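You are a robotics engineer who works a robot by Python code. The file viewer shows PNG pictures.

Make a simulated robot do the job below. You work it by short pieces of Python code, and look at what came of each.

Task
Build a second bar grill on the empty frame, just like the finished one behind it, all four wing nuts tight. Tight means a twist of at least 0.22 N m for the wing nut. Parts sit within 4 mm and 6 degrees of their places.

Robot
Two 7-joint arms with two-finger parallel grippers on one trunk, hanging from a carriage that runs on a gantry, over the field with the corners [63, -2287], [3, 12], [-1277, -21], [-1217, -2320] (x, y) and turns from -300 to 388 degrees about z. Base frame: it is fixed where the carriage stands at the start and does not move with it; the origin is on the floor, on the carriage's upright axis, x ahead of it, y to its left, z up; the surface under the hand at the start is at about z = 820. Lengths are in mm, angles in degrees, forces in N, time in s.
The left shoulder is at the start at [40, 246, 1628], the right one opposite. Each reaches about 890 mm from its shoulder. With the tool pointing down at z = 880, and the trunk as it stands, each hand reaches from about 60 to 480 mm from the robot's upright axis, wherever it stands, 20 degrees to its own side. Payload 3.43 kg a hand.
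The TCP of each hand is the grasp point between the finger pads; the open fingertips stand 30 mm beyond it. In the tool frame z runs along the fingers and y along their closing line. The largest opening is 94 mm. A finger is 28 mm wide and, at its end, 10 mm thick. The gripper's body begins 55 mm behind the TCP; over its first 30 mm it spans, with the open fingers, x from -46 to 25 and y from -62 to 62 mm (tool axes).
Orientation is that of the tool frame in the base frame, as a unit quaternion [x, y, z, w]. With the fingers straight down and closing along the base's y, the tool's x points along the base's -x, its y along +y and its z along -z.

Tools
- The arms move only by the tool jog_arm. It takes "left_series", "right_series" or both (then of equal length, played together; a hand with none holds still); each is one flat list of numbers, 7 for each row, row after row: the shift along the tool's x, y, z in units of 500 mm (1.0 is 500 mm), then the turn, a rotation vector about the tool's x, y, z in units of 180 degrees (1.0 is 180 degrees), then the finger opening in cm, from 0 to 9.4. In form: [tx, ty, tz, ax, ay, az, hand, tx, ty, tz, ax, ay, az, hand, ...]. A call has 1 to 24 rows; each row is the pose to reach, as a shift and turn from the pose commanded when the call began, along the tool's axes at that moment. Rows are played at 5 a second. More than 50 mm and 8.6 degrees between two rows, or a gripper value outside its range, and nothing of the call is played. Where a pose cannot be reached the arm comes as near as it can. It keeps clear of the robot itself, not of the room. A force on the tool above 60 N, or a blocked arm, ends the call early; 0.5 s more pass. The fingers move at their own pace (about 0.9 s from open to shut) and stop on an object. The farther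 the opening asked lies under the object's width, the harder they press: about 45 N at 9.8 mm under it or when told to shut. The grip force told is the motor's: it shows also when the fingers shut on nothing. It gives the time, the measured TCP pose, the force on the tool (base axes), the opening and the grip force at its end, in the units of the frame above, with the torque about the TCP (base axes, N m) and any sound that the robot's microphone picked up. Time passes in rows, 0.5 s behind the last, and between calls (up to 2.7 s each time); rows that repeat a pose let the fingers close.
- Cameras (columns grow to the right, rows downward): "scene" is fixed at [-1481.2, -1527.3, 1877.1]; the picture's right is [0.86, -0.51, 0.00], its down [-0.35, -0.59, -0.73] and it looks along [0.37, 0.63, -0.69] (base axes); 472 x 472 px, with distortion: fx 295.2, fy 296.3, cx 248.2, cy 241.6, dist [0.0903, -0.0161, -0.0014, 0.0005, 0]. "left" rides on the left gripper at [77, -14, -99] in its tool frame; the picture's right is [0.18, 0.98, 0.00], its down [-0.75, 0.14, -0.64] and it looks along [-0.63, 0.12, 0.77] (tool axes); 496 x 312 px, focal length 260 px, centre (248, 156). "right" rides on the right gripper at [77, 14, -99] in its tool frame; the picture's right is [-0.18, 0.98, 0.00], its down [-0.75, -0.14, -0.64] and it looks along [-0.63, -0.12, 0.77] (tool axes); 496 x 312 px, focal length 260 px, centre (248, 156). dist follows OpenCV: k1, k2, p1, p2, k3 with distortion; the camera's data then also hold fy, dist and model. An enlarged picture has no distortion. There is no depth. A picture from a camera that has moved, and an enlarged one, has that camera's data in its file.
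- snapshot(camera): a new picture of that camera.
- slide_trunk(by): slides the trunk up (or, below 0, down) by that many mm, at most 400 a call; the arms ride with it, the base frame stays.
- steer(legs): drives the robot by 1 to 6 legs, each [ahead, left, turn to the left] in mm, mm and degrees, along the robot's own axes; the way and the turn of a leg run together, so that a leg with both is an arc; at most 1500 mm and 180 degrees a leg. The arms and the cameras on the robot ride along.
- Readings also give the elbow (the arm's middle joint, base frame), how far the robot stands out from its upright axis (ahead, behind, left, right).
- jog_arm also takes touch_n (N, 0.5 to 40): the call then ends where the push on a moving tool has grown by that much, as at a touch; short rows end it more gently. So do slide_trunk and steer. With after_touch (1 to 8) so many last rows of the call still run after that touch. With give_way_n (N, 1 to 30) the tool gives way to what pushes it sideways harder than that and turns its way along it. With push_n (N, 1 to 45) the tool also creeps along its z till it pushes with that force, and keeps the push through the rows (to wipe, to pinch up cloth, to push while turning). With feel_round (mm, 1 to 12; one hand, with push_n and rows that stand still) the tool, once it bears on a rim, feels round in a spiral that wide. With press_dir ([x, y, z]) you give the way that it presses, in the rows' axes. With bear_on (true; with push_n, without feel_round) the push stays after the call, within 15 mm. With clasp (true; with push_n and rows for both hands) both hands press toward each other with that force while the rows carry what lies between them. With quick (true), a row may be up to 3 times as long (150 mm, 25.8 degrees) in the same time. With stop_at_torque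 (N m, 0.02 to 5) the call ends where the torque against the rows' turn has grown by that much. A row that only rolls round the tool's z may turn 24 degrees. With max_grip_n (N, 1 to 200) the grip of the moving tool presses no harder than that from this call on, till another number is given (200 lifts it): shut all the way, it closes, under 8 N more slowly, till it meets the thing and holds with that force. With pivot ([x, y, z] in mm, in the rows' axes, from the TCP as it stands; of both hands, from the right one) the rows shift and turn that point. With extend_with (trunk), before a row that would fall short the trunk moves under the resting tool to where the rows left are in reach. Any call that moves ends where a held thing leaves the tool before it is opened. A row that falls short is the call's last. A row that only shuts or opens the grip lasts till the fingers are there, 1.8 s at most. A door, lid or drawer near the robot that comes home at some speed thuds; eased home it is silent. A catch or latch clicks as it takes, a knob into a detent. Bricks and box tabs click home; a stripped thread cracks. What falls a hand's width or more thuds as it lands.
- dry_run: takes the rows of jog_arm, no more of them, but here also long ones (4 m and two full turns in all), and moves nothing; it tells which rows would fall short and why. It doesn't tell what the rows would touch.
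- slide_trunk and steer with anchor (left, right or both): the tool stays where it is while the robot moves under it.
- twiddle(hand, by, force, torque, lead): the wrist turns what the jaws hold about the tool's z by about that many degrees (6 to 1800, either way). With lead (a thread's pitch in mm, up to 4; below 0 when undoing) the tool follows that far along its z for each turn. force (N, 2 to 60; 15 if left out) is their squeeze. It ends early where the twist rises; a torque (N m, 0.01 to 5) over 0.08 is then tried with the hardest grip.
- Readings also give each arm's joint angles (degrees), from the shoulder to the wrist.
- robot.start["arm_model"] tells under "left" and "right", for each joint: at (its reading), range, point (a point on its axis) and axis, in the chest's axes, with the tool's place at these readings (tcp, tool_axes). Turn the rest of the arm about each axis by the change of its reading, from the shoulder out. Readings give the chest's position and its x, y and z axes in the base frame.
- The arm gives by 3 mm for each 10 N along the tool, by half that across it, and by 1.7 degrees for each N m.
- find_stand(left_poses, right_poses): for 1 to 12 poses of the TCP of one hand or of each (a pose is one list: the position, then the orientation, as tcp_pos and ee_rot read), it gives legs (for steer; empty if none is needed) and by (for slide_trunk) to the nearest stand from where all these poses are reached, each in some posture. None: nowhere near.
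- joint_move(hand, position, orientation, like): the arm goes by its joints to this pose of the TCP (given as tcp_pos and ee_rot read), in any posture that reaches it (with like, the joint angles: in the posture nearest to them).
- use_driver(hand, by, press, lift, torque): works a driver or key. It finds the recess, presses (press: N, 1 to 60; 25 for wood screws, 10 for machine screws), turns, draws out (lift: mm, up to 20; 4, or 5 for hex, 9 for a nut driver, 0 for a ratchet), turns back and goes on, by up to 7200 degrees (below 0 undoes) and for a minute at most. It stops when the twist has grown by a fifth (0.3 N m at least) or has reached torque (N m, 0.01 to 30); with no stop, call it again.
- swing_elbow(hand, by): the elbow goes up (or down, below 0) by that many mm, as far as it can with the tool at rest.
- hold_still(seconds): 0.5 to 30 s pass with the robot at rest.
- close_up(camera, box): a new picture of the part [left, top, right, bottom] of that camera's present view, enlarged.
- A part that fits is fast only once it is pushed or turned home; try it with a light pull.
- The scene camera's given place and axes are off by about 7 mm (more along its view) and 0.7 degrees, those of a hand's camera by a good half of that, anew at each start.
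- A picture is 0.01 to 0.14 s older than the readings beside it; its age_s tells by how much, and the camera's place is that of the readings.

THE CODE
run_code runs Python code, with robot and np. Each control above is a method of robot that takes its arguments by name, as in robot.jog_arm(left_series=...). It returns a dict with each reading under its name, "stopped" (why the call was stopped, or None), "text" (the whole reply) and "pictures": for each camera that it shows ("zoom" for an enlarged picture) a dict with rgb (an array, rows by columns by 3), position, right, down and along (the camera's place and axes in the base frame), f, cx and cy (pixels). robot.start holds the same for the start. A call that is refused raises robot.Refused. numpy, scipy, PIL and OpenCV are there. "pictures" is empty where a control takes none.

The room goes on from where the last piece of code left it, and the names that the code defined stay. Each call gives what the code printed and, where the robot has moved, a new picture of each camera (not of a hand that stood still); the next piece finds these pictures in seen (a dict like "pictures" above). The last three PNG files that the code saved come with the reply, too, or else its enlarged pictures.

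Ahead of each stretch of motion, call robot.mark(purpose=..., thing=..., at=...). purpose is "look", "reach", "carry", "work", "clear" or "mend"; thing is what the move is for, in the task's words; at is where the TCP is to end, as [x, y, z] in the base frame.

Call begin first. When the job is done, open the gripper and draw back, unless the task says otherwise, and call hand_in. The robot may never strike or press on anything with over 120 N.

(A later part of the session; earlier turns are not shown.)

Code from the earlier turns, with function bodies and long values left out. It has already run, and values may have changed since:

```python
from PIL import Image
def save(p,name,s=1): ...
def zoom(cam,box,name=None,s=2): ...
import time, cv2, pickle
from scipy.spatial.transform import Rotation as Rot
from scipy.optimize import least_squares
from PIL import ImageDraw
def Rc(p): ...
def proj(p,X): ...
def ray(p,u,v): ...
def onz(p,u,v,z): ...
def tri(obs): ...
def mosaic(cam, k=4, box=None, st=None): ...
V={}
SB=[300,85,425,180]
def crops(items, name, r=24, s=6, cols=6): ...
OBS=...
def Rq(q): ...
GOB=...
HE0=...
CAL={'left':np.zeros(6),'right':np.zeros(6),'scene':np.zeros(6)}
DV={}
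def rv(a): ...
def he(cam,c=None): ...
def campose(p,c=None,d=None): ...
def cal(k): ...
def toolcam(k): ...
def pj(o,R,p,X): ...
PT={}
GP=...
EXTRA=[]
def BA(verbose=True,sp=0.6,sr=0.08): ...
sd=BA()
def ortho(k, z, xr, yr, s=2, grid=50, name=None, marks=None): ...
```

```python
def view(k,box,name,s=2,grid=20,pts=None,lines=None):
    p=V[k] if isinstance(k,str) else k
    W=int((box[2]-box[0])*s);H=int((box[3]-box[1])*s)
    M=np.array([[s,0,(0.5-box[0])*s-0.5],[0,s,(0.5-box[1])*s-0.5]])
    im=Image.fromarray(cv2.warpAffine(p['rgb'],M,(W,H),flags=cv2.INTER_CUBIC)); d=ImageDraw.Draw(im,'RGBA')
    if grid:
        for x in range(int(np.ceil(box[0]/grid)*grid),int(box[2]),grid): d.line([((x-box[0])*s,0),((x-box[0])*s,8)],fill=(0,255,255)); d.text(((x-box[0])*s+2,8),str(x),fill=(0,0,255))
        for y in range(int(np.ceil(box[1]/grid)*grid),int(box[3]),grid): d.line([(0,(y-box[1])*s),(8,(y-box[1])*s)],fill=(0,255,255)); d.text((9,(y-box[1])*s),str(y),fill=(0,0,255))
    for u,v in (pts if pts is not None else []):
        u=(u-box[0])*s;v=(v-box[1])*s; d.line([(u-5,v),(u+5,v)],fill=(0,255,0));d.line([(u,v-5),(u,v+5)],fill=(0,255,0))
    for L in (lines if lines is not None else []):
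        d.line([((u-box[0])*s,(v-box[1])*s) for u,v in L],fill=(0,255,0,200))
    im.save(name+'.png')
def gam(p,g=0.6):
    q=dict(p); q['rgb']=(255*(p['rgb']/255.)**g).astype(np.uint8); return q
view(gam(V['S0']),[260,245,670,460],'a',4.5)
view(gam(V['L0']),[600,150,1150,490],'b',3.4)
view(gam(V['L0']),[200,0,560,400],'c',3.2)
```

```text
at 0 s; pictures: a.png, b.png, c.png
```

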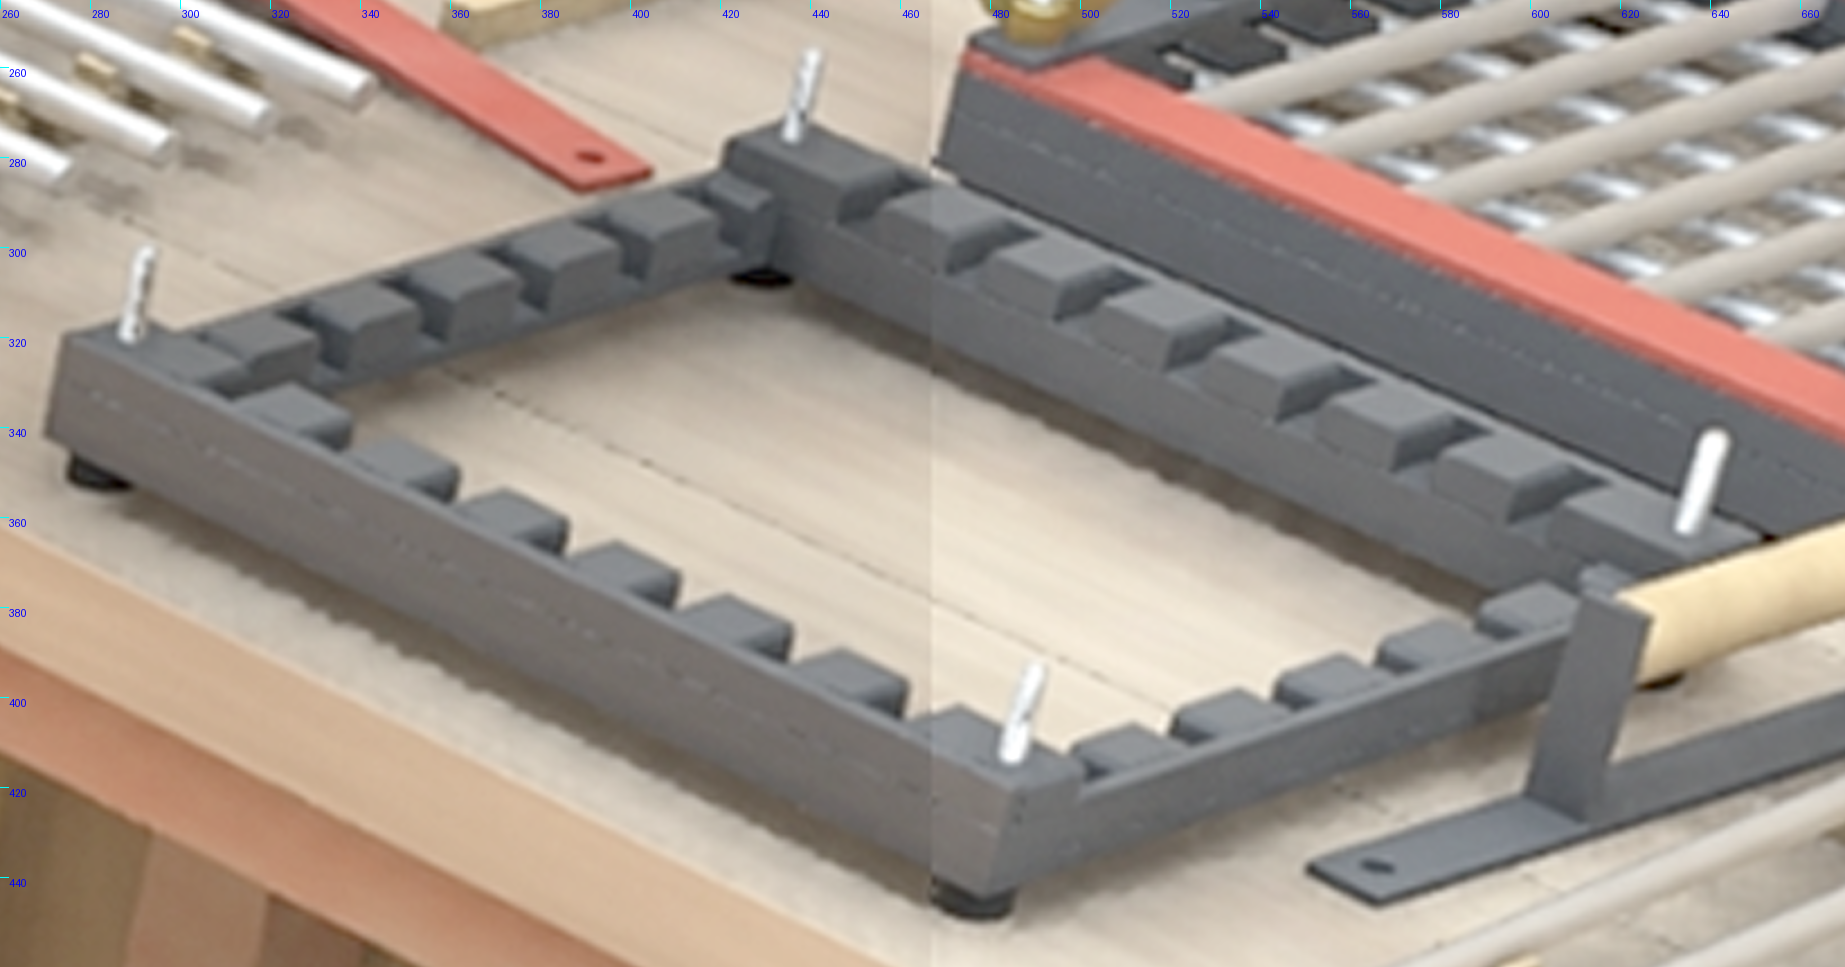

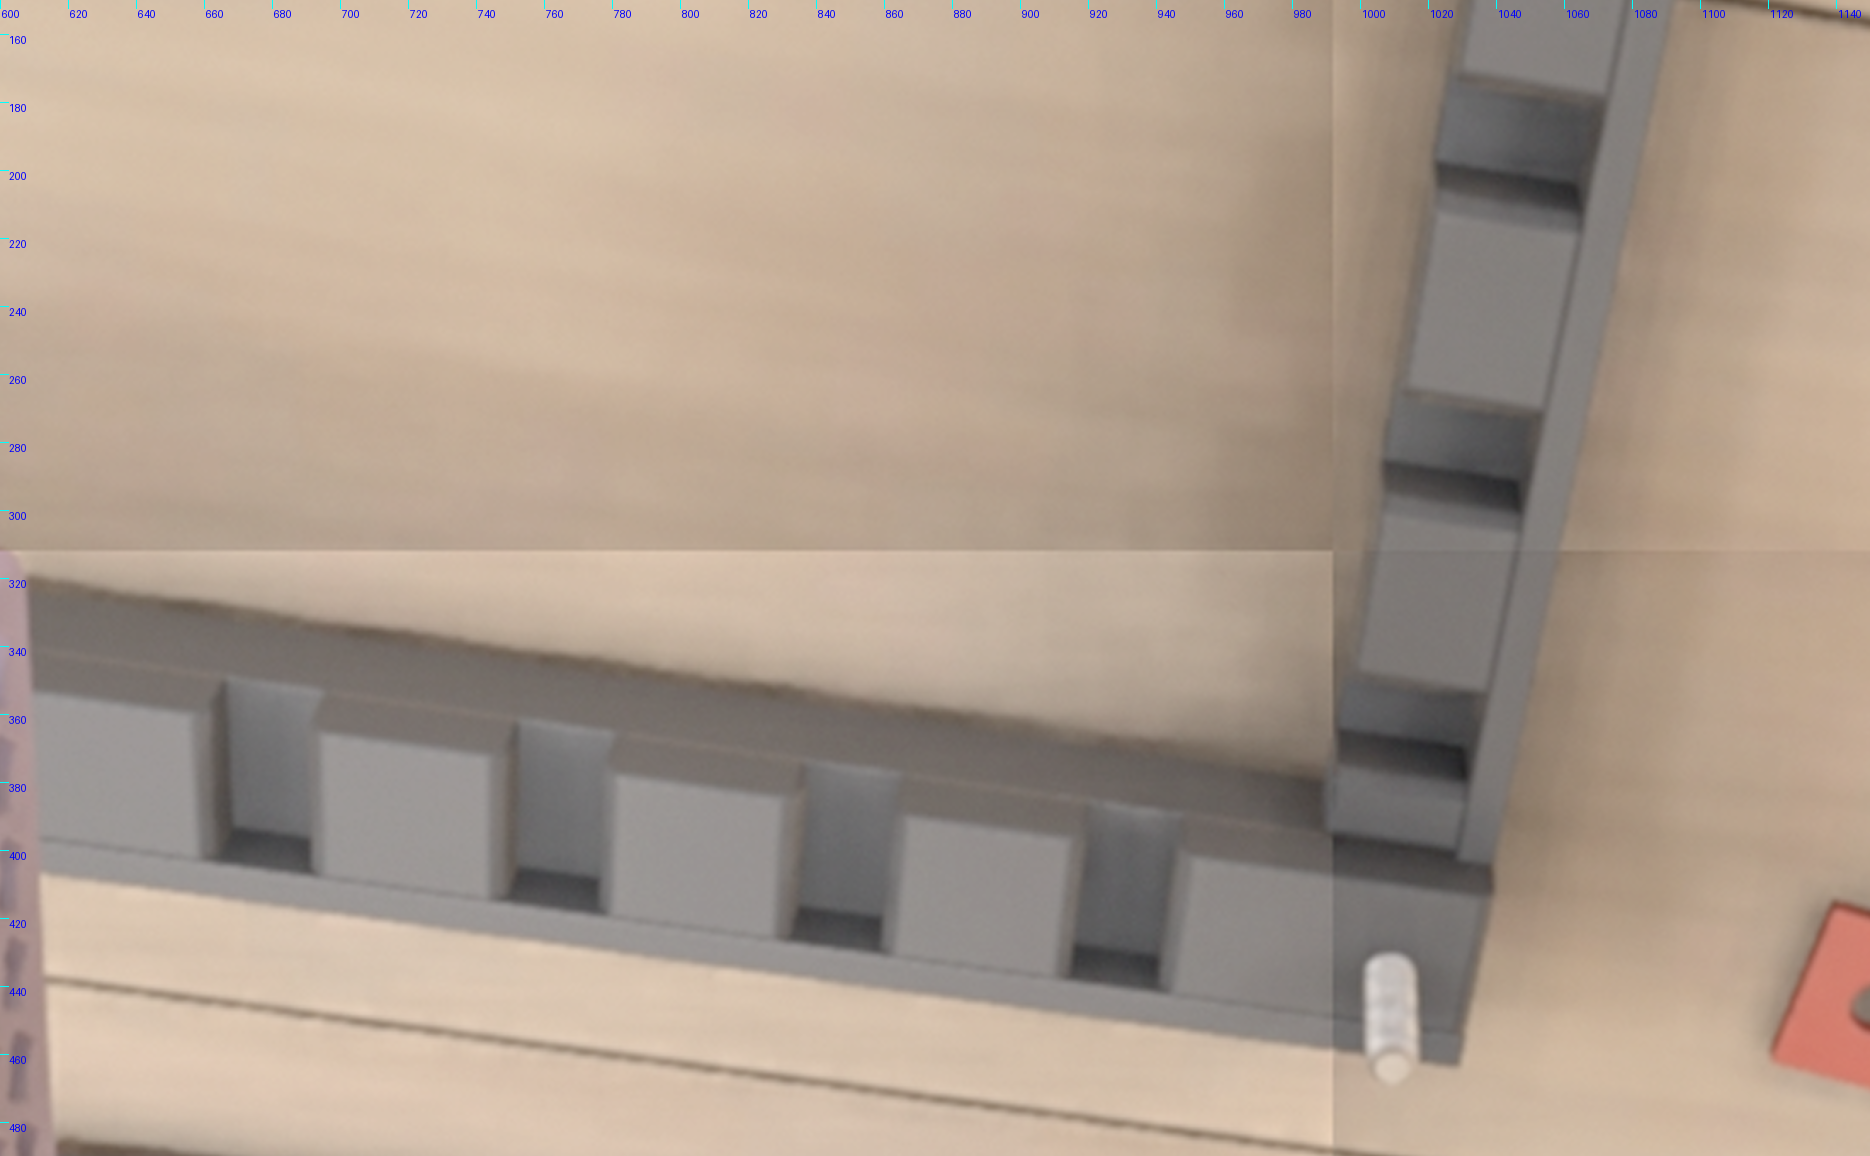

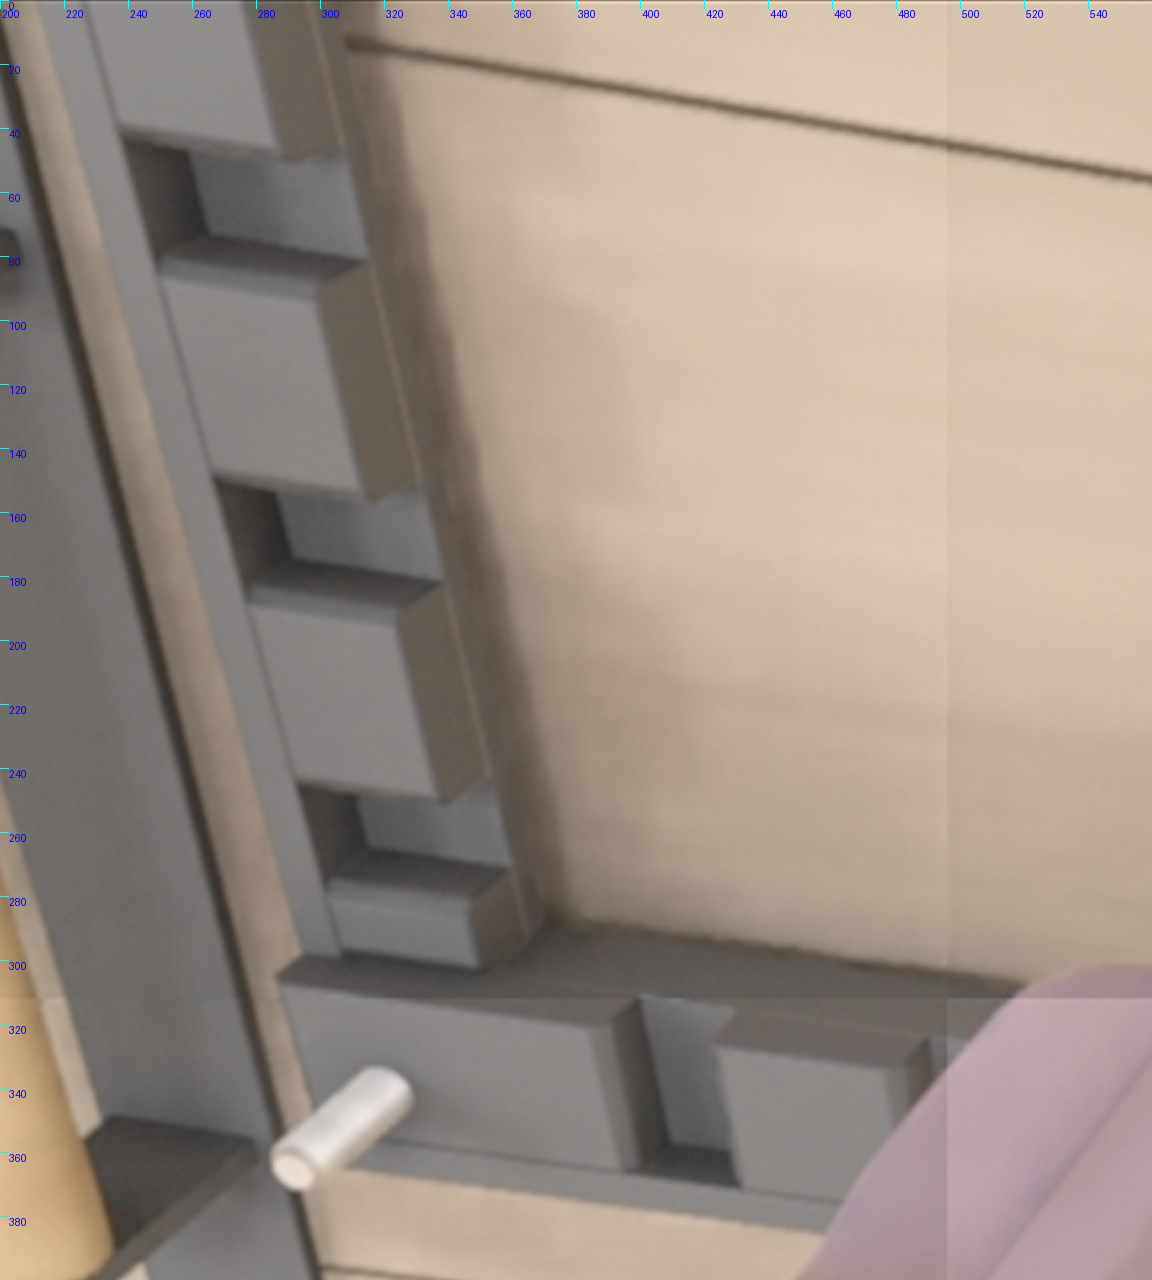

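```python
OBS.update({
'cFLi':{'L0':(1039.1,411.8),'S0':(421.1,276.8)},
'bFL':{'L0':(1008.8,436.8),'S0':(436.4,275.2)},
'bFR':{'L0':(320.3,341.6),'S0':(634.9,362.1)},
})
sd=BA(False)
for k in('cFLi','bFL','bFR','sFL','sFR'): print(k,PT[k])
zt=(PT['bFL'][2]+PT['bFR'][2])/2
L=cal('L0');S=cal('S0')
fb=lambda a,b:(a/3.4+600,b/3.4+150); fc=lambda a,b:(a/3.2+200,b/3.2); fa=lambda a,b:(a/4.5+260,b/4.5+245)
for n,uv in dict(outFL=fb(1459,1065),wallFL=fb(1464,1031),inFR=fc(275,980),t1=fb(1186,855),t2=fb(1070,837),t3=fb(904,815),t4=fb(785,797),t5=fb(617,774),t6=fb(493,755),t7=fb(320,731),t8=fb(196,712),t9=fc(591,1026),t10=fc(727,1049),w=fc(620,1167)).items(): print(n,onz(L,*uv,zt))
for n,uv in dict(NLb=fa(130,335),NRb=fa(1012,756),oNL=fa(65,335),oNR=fa(1017,790),oFR=fa(1762,537)).items(): print(n,onz(S,*uv,zt))
def RZ(yaw,tilt=0):
    # tool down, turned by yaw about base z; tilt>0 swings the fingertips away from the camera side
    return rv([0,0,yaw])@rv([0,-tilt,0])@np.diag([-1.,1,-1])
def pose(p,R): return list(map(float,p))+list(map(float,Rot.from_matrix(R).as_quat()))
for n,kw in dict(strap2=dict(left_poses=[pose([915,502,853],RZ(-55))]),strap2b=dict(left_poses=[pose([860,585,853],RZ(-55))]),handle2=dict(right_poses=[pose([898,-168,880],RZ(64))]),
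   strap1=dict(left_poses=[pose([709,446,860],RZ(-95))])).items():
    r=robot.find_stand(**kw); print(n,r['text'] if r else r)
```

```text
cFLi [674.97 254.49 855.56]
bFL [686.97 244.22 858.34]
bFR [694.08 -25.24 858.11]
sFL [687.6  244.38 879.07]
sFR [693.81 -25.13 879.6 ]
outFL [697.78 255.08 858.23]
wallFL [692.96 254.7  858.23]
inFR [681.41 -34.76 858.23]
t1 [675.53 217.46 858.23]
t2 [675.68 203.64 858.23]
t3 [676.37 184.09 858.23]
t4 [676.58 170.17 858.23]
t5 [677.18 150.69 858.23]
t6 [677.36 136.42 858.23]
t7 [677.93 116.7  858.23]
t8 [678.11 102.68 858.23]
t9 [680.66   0.8  858.23]
t10 [680.75  16.25 858.23]
w [699.03   0.93 858.23]
NLb [463.88 238.03 858.23]
NRb [469.84 -32.41 858.23]
oNL [450.71 245.89 858.23]
oNR [457.81 -45.25 858.23]
oFR [704.04 -38.02 858.23]
strap2 legs: None
by: None
strap2b legs: None
by: None
handle2 legs: [[2.5, -94.4, 0.0], [0.0, 0.0, 60.0]]
by: -500.0
strap1 legs: [[0.0, 0.0, -30.0]]
by: -500.0
at 0 s; pictures: scene
```

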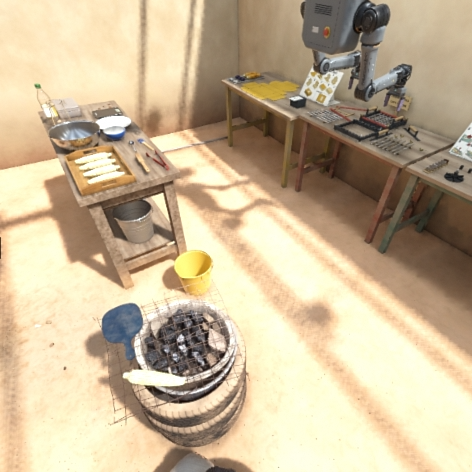

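```python
AM=robot.start['arm_model']
def fk(h,q,full=False):
    m=AM[h]; R=np.eye(3); t=np.zeros(3); ax=[];pt=[]
    for i in range(7):
        a=np.array(m['axis'][i]); a=a/np.linalg.norm(a); p=np.array(m['point'][i])
        ax.append(R@a); pt.append(R@p+t)
        Ri=rv(a*(q[i]-m['at'][i])); t=R@(p-Ri@p)+t; R=R@Ri
    P=R@np.array(m['tcp'])+t; Q=R@np.array(m['tool_axes']).T
    return (P,Q,np.array(ax),np.array(pt)) if full else (P,Q)
def ik(h,P,Q,base,q0=None,marg=3,w=0.02):
    # base=(x,y,heading,chest z)
    B=rv([0,0,base[2]]); P=B.T@(np.array(P,float)-[base[0],base[1],base[3]]); Q=B.T@Q
    m=AM[h]; rg=np.array(m['range']); q0=np.array(m['at'] if q0 is None else q0,float)
    lo=rg[:,0]+marg; hi=rg[:,1]-marg; q0=np.clip(q0,lo+.01,hi-.01)
    def res(q):
        p,R=fk(h,q); return np.r_[p-P,np.degrees(Rot.from_matrix(R@Q.T).as_rotvec())*3,w*(q-q0)*[.3,.6,.6,.3,1,.3,.05]]
    def jac(q):
        p,R,ax,pt=fk(h,q,True); return np.r_[np.radians(np.cross(ax,p-pt)).T,ax.T*3,w*np.diag([.3,.6,.6,.3,1,.3,.05])]
    s=least_squares(res,q0,jac,bounds=(lo,hi),max_nfev=100); e=s.fun
    pt=fk(h,s.x,True)[3]
    return s.x,round(float(np.linalg.norm(e[:6])),1),B@pt[3]+[base[0],base[1],base[3]]
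def test(h,base,L):
    print(h,base)
    for n,P,Q in L:
        q,e,el=ik(h,P,Q,base); print(f'  {n:10s} err {e:6.1f} q',q.round(),'elbow',el.round())
LA=[('rack1',(478,488,870),RZ(-89)),('rack1hi',(478,488,990),RZ(-89)),('rack6',(648,490,870),RZ(-89)),('rack6hi',(648,490,930),RZ(-89)),('slot1',(495,104,868),RZ(-89)),('slot6',(663,108,868),RZ(-89)),('slot6hi',(663,108,930),RZ(-89))]
for b in[(0,0,0,1250),(0,0,-15,1330),(0,0,-20,1300)]: test('left',b,LA)
LB=[('rack1',(594,-120,870),RZ(5)),('rack7',(612,-325,870),RZ(5)),('rack7hi',(612,-325,960),RZ(5)),('slot1',(581,5,878),RZ(1.5)),('slot7',(576,207,878),RZ(1.5)),('slot7hi',(576,207,930),RZ(1.5))]
for b in[(0,0,20,1300),(0,0,30,1330),(0,0,40,1330)]: test('right',b,LB)
```

```text
left (0, 0, 0, 1250)
  rack1      err    3.4 q [  19.   10.   27.   91.    0. -112. -118.] elbow [174. 320. 946.]
  rack1hi    err   56.3 q [  20.   10.   27.  107.    0. -112. -118.] elbow [177. 322. 948.]
  rack6      err    0.0 q [  52.   17.   13.   38.    1.  -92. -112.] elbow [ 312.  355. 1077.]
  rack6hi    err    0.0 q [  53.   18.   13.   47.    1. -101. -112.] elbow [ 314.  356. 1080.]
  slot1      err    7.5 q [  16.   -5.  -17.   97.    0. -112.  -72.] elbow [163. 208. 935.]
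  slot6      err    0.0 q [ 48.  -9.  -8.  47.  -1. -96. -76.] elbow [ 309.  187. 1051.]
  slot6hi    err    0.0 q [  50.  -10.   -8.   54.   -1. -105.  -76.] elbow [ 314.  185. 1058.]
left (0, 0, -15, 1330)
  rack1      err    0.0 q [   7.    9.   47.   92.    5. -104. -127.] elbow [ 181.  287. 1005.]
  rack1hi    err   29.7 q [   8.   10.   49.  108.    0. -112. -124.] elbow [ 190.  288. 1007.]
  rack6      err    0.0 q [  33.   25.   33.   49.    2.  -90. -116.] elbow [ 323.  333. 1093.]
  rack6hi    err    0.0 q [  33.   25.   32.   59.    3.  -99. -117.] elbow [ 322.  333. 1093.]
  slot1      err    0.0 q [   4.   -0.   -2.  101.   -0. -105.  -71.] elbow [155. 211. 994.]
  slot6      err    0.0 q [ 33.   2.   2.  61.   0. -94. -77.] elbow [ 308.  183. 1063.]
  slot6hi    err    0.0 q [  34.    2.    2.   70.    0. -103.  -77.] elbow [ 312.  183. 1066.]
left (0, 0, -20, 1300)
  rack1      err    0.0 q [   5.   10.   54.   98.    7. -109. -130.] elbow [193. 282. 974.]
  rack1hi    err   44.1 q [   6.    9.   57.  114.    0. -112. -126.] elbow [198. 276. 974.]
  rack6      err    0.0 q [  27.   26.   40.   59.    3.  -97. -119.] elbow [ 327.  323. 1049.]
  rack6hi    err    0.0 q [  28.   28.   39.   67.    4. -105. -119.] elbow [ 331.  327. 1055.]
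  slot1      err    0.0 q [   2.    0.    3.  109.    1. -110.  -72.] elbow [161. 207. 962.]
  slot6      err    0.0 q [  29.    4.    7.   72.    1. -101.  -78.] elbow [ 310.  180. 1019.]
  slot6hi    err    0.0 q [  31.    5.    7.   79.    1. -110.  -78.] elbow [ 320.  178. 1026.]
right (0, 0, 20, 1300)
  rack1      err    0.0 q [  17.    3.    6.   90.    5. -107.    4.] elbow [ 248. -196.  985.]
  rack7      err    0.0 q [  17.   12.   28.   86.    7. -106.  -22.] elbow [ 263. -254.  993.]
  rack7hi    err   21.5 q [  18.   11.   31.   97.   -0. -112.  -17.] elbow [ 271. -250.  996.]
  slot1      err    0.0 q [  22.   -2.   -7.   84.    3. -106.   22.] elbow [ 262. -152.  997.]
  slot7      err    0.0 q [ 42. -16. -17.  49.   2. -93.  40.] elbow [ 311.  -40. 1080.]
  slot7hi    err    0.0 q [  43.  -16.  -17.   56.    2. -101.   40.] elbow [ 312.  -39. 1082.]
right (0, 0, 30, 1330)
  rack1      err    0.0 q [   8.    4.   18.   95.    6. -104.    1.] elbow [ 243. -185. 1001.]
  rack7      err    0.0 q [   9.   11.   43.   89.    8. -103.  -27.] elbow [ 266. -230. 1010.]
  rack7hi    err   13.7 q [  11.   12.   45.  100.    0. -112.  -21.] elbow [ 277. -228. 1013.]
  slot1      err    0.0 q [  13.    2.    3.   91.    4. -104.   21.] elbow [ 259. -150. 1008.]
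  slot7      err    0.0 q [ 33.  -8. -12.  61.   3. -95.  40.] elbow [ 314.  -43. 1067.]
  slot7hi    err    0.0 q [  34.   -8.  -12.   68.    3. -103.   40.] elbow [ 317.  -42. 1070.]
right (0, 0, 40, 1330)
  rack1      err    0.0 q [   2.    4.   31.  102.    8. -106.   -4.] elbow [ 241. -167.  994.]
  rack7      err    0.0 q [   4.   11.   57.   93.   10. -104.  -33.] elbow [ 275. -205. 1004.]
  rack7hi    err   16.9 q [   6.   11.   60.  105.    0. -112.  -26.] elbow [ 285. -200. 1006.]
  slot1      err    0.0 q [   6.    3.   14.   99.    6. -106.   18.] elbow [ 257. -141.  997.]
  slot7      err    0.0 q [  25.   -1.   -4.   74.    3. -100.   40.] elbow [ 315.  -43. 1038.]
  slot7hi    err    0.0 q [  27.   -1.   -5.   80.    3. -107.   40.] elbow [ 322.  -39. 1042.]
at 0 s; pictures: none, as the robot has not moved
```

```python
ST=dict(robot.start)
CMD={h:[np.array(AM[h]['tcp'])+[0,0,1628.2],RZ(0),94.] for h in('left','right')}
LOG=[]
def yawof(R): return np.degrees(np.arctan2(-R[0,1],R[1,1]))
def rd(h,r=None):
    r=r or ST; return np.array(r[h+'_tcp_pos']),Rq(r[h+'_ee_rot'])
def show(r,hs=('left','right')):
    print('t',r.get('time_s'),'stopped:',r.get('stopped'))
    for h in hs:
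        P,R=rd(h,r); print(' ',h,P,'yaw %.2f'%yawof(R),'d_cmd',P-CMD[h][0],np.degrees(Rot.from_matrix(R@CMD[h][1].T).as_rotvec()),'F',r[h+'_ft_force'],'T',r[h+'_wrist_torque'],'w',r[h+'_gripper_width'],'g',r[h+'_gripper_force'],'q',np.round(r[h+'_joint angles']))
    ex=[l for l in r['text'].split('\n') if not l.startswith(('left_','right_','time_s','trunk travel','robot x','stands out','chest '))]
    if ex: print('  |',' | '.join(ex))
def path(start,wps,v=45.,w=8.,blend=25.,ease=True):
    # wps: (pos,R,opening[,speed mm/row]); returns poses, one per row, corners rounded
    K=[tuple(start)]+[(np.array(a[0],float),a[1],float(a[2])) for a in wps]; sp=[a[3] if len(a)>3 else v for a in wps]
    R0=K[0][1]; X=[np.r_[K[0][0],0,0,0,K[0][2]]]
    for k in K[1:]: X.append(np.r_[k[0],np.degrees(Rot.from_matrix(k[1]@R0.T).as_rotvec()),k[2]])
    X=np.array(X); D=[];SP=[]
    ln=[max(np.linalg.norm(X[i+1,:3]-X[i,:3]),1e-6) for i in range(len(X)-1)]
    prev=X[0]
    for i in range(1,len(X)):
        if i<len(X)-1 and blend>0:
            a=X[i]+(X[i-1]-X[i])*min(blend/ln[i-1],.5); b=X[i]+(X[i+1]-X[i])*min(blend/ln[i],.5)
            for t in np.linspace(0,1,60,endpoint=False): D.append(prev+(a-prev)*t);SP.append(sp[i-1])
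            for t in np.linspace(0,1,40,endpoint=False): D.append((1-t)**2*a+2*t*(1-t)*X[i]+t*t*b);SP.append(sp[i-1]*(1-t)+sp[i]*t)
            prev=b
        else:
            for t in np.linspace(0,1,60,endpoint=False): D.append(prev+(X[i]-prev)*t);SP.append(sp[i-1])
            prev=X[i]
    D.append(X[-1]); D=np.array(D); d=np.diff(D,axis=0)
    c=np.maximum.reduce([np.linalg.norm(d[:,:3],axis=1)/np.array(SP),np.linalg.norm(d[:,3:6],axis=1)/w,np.abs(d[:,6])/25.])+1e-9
    T=np.r_[0,np.cumsum(c)]; n=int(np.ceil(T[-1]+(1 if ease and T[-1]>1.5 else 0)))
    st=np.ones(n)
    if ease and n>2: st[0]=.55; st[-1]=.45
    tt=np.cumsum(st)/st.sum()*T[-1]
    Y=np.array([np.interp(tt,T,D[:,j]) for j in range(7)]).T
    return [(y[:3],rv(y[3:6])@R0,y[6]) for y in Y]
def series(h,poses):
    P0,R0,_=CMD[h]; out=[]
    for P,R,g in poses:
        out+=list(R0.T@(P-P0)/500)+list(Rot.from_matrix(R0.T@R).as_rotvec()/np.pi)+[min(max(g/10,0),9.4)]
    return [float(x) for x in out]
def play(quiet=False,dry=False,**kw):
    global ST
    P={h:list(kw.pop(h)) for h in('left','right') if h in kw}
    n=max(len(p) for p in P.values())
    for h in P: P[h]+=[P[h][-1]]*(n-len(P[h]))
    if dry:
        r=robot.dry_run(**{h+'_series':series(h,P[h][:24] if n<=24 else [P[h][i] for i in np.linspace(0,n-1,24).round().astype(int)]) for h in P}); print(n,'rows:',r['text']); return r
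    m=int(np.ceil(n/24)); edges=np.linspace(0,n,m+1).round().astype(int)
    for a,b in zip(edges,edges[1:]):
        r=robot.jog_arm(**{h+'_series':series(h,P[h][a:b]) for h in P},**kw); ST=r
        for h in P:
            CMD[h]=[np.array(P[h][b-1][0]),P[h][b-1][1],P[h][b-1][2]]
        LOG.append({k:v for k,v in r.items() if k!='pictures'}); LOG[-1]['cmd']={h:list(CMD[h]) for h in CMD}
        if r['stopped']: break
    if not quiet: show(r,list(P))
    return r
def sync(h):
    CMD[h][0],CMD[h][1]=rd(h)
def base(): return (*ST['robot x, y, heading'],ST['chest position'][2])
def steer(legs,**kw):
    global ST
    r=robot.steer(legs=legs,**kw); ST=r
    for h in CMD: sync(h)
    show(r); print(base(),r['chest position'],r['chest axes']); return r
def slide(by,**kw):
    global ST
    r=robot.slide_trunk(by=by,**kw); ST=r
    for h in CMD:
        if kw.get('anchor') not in(h,'both'): CMD[h][0]=CMD[h][0]+[0,0,by]
    show(r); print(base()); return r
def mark(p,t,at): robot.mark(purpose=p,thing=t,at=[round(float(a),1) for a in at])
def grab(name,cam,k=4,box=None):
    V[name]=mosaic(cam,k,box=box if cam!='scene' else (box or SB),st=ST)
    if cam!='scene': V[name]['cmd']=list(CMD[cam])
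    return V[name]
test('left',(0,0,-20,1375),LA)
test('left',(0,0,-20,1628),[('a',(478,488,1190),RZ(-89))])
```

```text
left (0, 0, -20, 1375)
  rack1      err    0.0 q [   5.    8.   55.   88.    5.  -97. -130.] elbow [ 189.  271. 1046.]
  rack1hi    err   10.9 q [   6.   10.   57.  104.    0. -112. -126.] elbow [ 200.  277. 1049.]
  rack6      err    0.0 q [  29.   27.   40.   45.    1.  -84. -117.] elbow [ 333.  326. 1131.]
  rack6hi    err    0.0 q [  27.   26.   40.   57.    3.  -94. -119.] elbow [ 327.  322. 1124.]
  slot1      err    0.0 q [ -1.   0.   3.  99.   1. -98. -72.] elbow [ 149.  210. 1036.]
  slot6      err    0.0 q [ 29.   4.   7.  60.   0. -89. -78.] elbow [ 309.  179. 1094.]
  slot6hi    err    0.0 q [ 29.   4.   7.  70.   1. -99. -78.] elbow [ 309.  180. 1093.]
left (0, 0, -20, 1628)
  a          err    0.0 q [   5.   10.   54.   97.    6. -108. -130.] elbow [ 192.  280. 1301.]
at 0 s; pictures: none, as the robot has not moved
```

```python
mark('reach','long bar',(478,488,1185))
steer([[0,0,-20]])
grab('L1','left');grab('R1','right')
pl=path(CMD['left'],[((478,488,1185),RZ(-89),60)])
play(left=pl,dry=True)
save(V['L1'],'a.png');save(V['R1'],'b.png')
```

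```text
t 1.6 stopped: None
  left [ 590.2    2.4 1139.9] yaw -20.39 d_cmd [0. 0. 0.] [0. 0. 0.] F [-0.2, 0.8, 0.4] T [-0.02, 0.01, -0.02] w 94.2 g 0.0 q [ 21.  -2.  -4.  75.  -0. -96.   4.]
  right [ 367.5 -358.3 1147. ] yaw -20.39 d_cmd [0. 0. 0.] [0. 0. 0.] F [-0.8, -0.5, -0.6] T [-0.01, 0.0, 0.02] w 94.2 g 0.0 q [   7.   -0.   -6.   95.    3. -101.    3.]
(1.7, -0.4, -20.5, 1628.2) [-0.4, 0.0, 1628.2] [[0.9374, -0.3482, 0.0], [0.3482, 0.9374, 0.0001], [0.0, -0.0001, 1.0]]
13 rows: every row is in reach
at 2 s; pictures: scene, right, left, a.png, b.png
```

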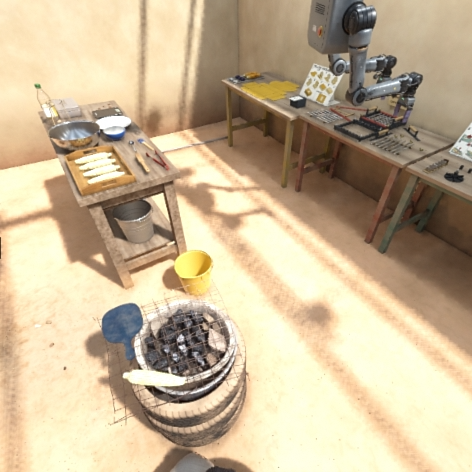

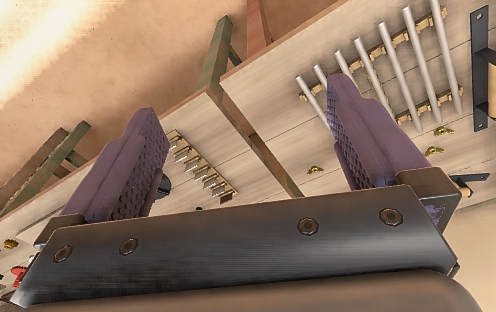

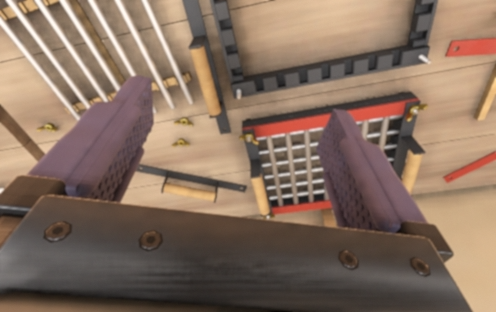

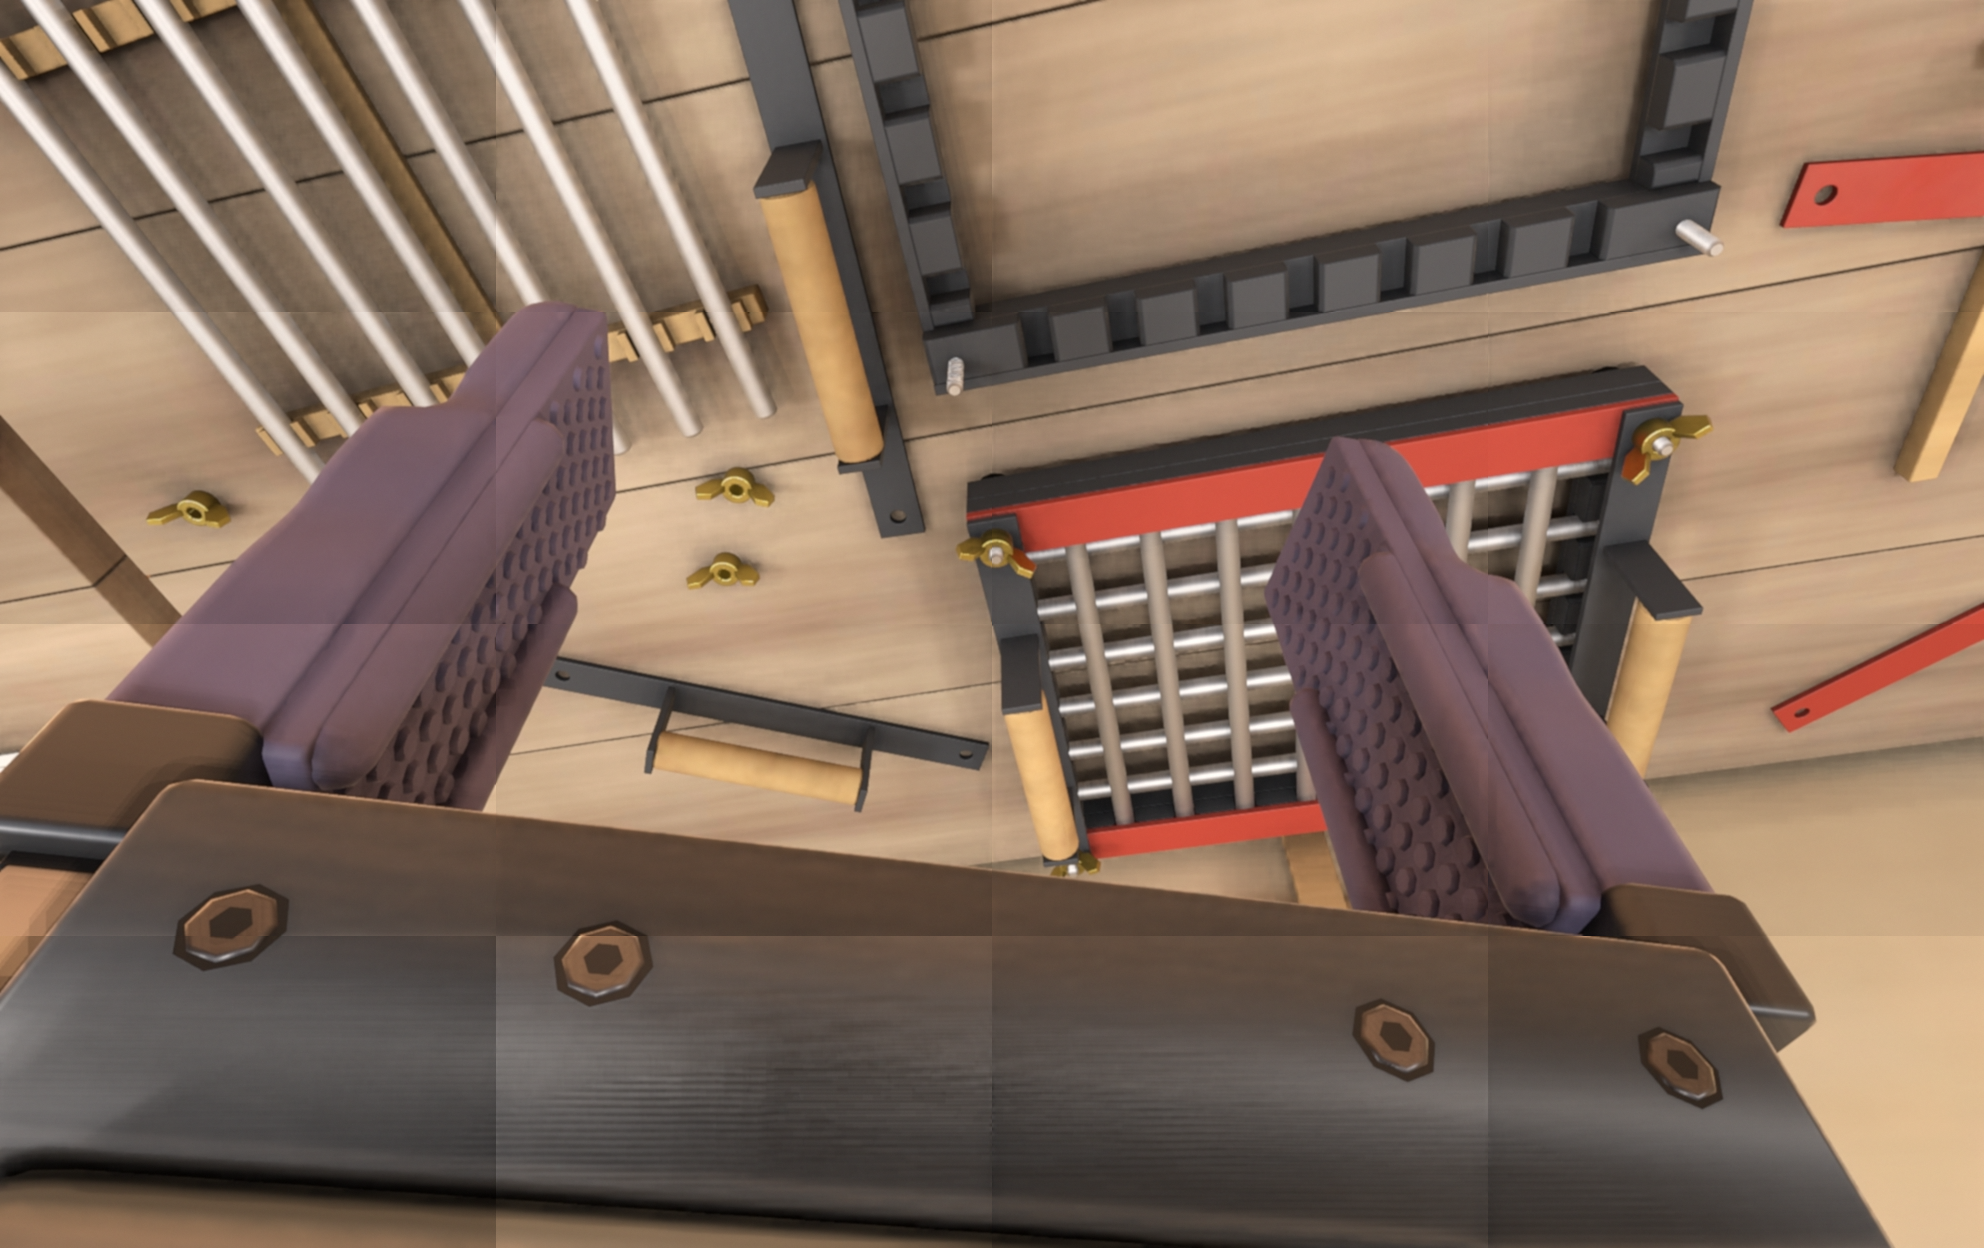

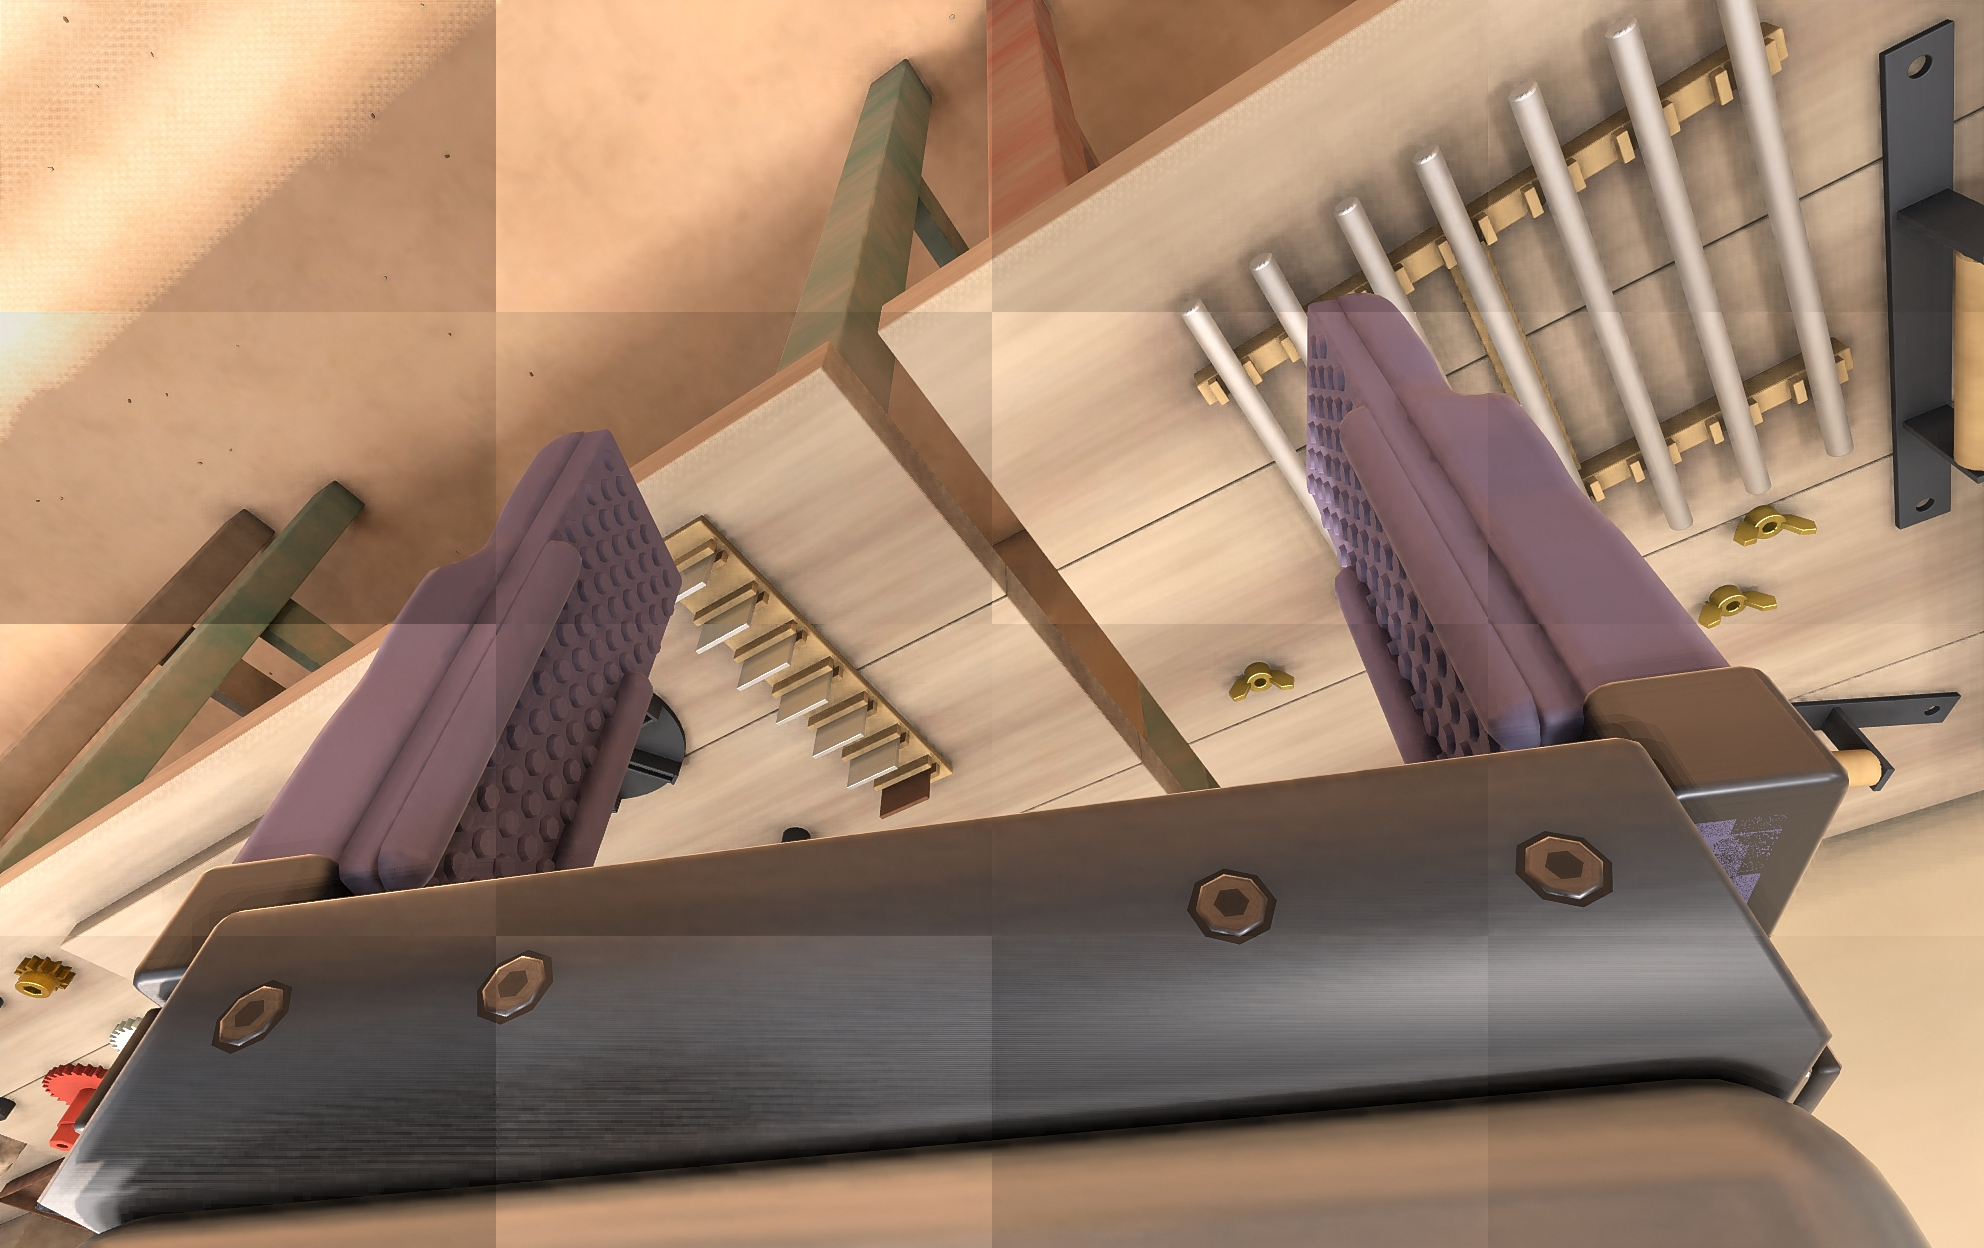

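```python
pl=path(CMD['left'],[((478,488,1185),RZ(-89),94)])
r=play(left=pl)
grab('L2','left'); save(V['L2'],'a.png')
p=V['L2']; R=Rq(p['q']); print(R.T@(p['position']-p['tcp']))
for k in('L1','R1'): p=V[k]; R=Rq(p['q']); print(R.T@(p['position']-p['tcp']))
```

```text
t 5.1 stopped: None
  left [ 477.8  488.4 1187.2] yaw -89.19 d_cmd [-0.2  0.4  2.2] [-0.24 -0.08 -0.19] F [0.0, 0.3, 0.4] T [-0.03, 0.01, -0.01] w 94.2 g 0.0 q [   9.    7.   63.   96.  -15. -108. -118.]
  | left joints allow a turn about the tool's z of: [80.0, -90.0]
[ 76.79 -13.77 -98.65]
[  77.88  -14.34 -100.  ]
[  77.23   14.22 -100.01]
at 5 s; pictures: scene, left, a.png
```

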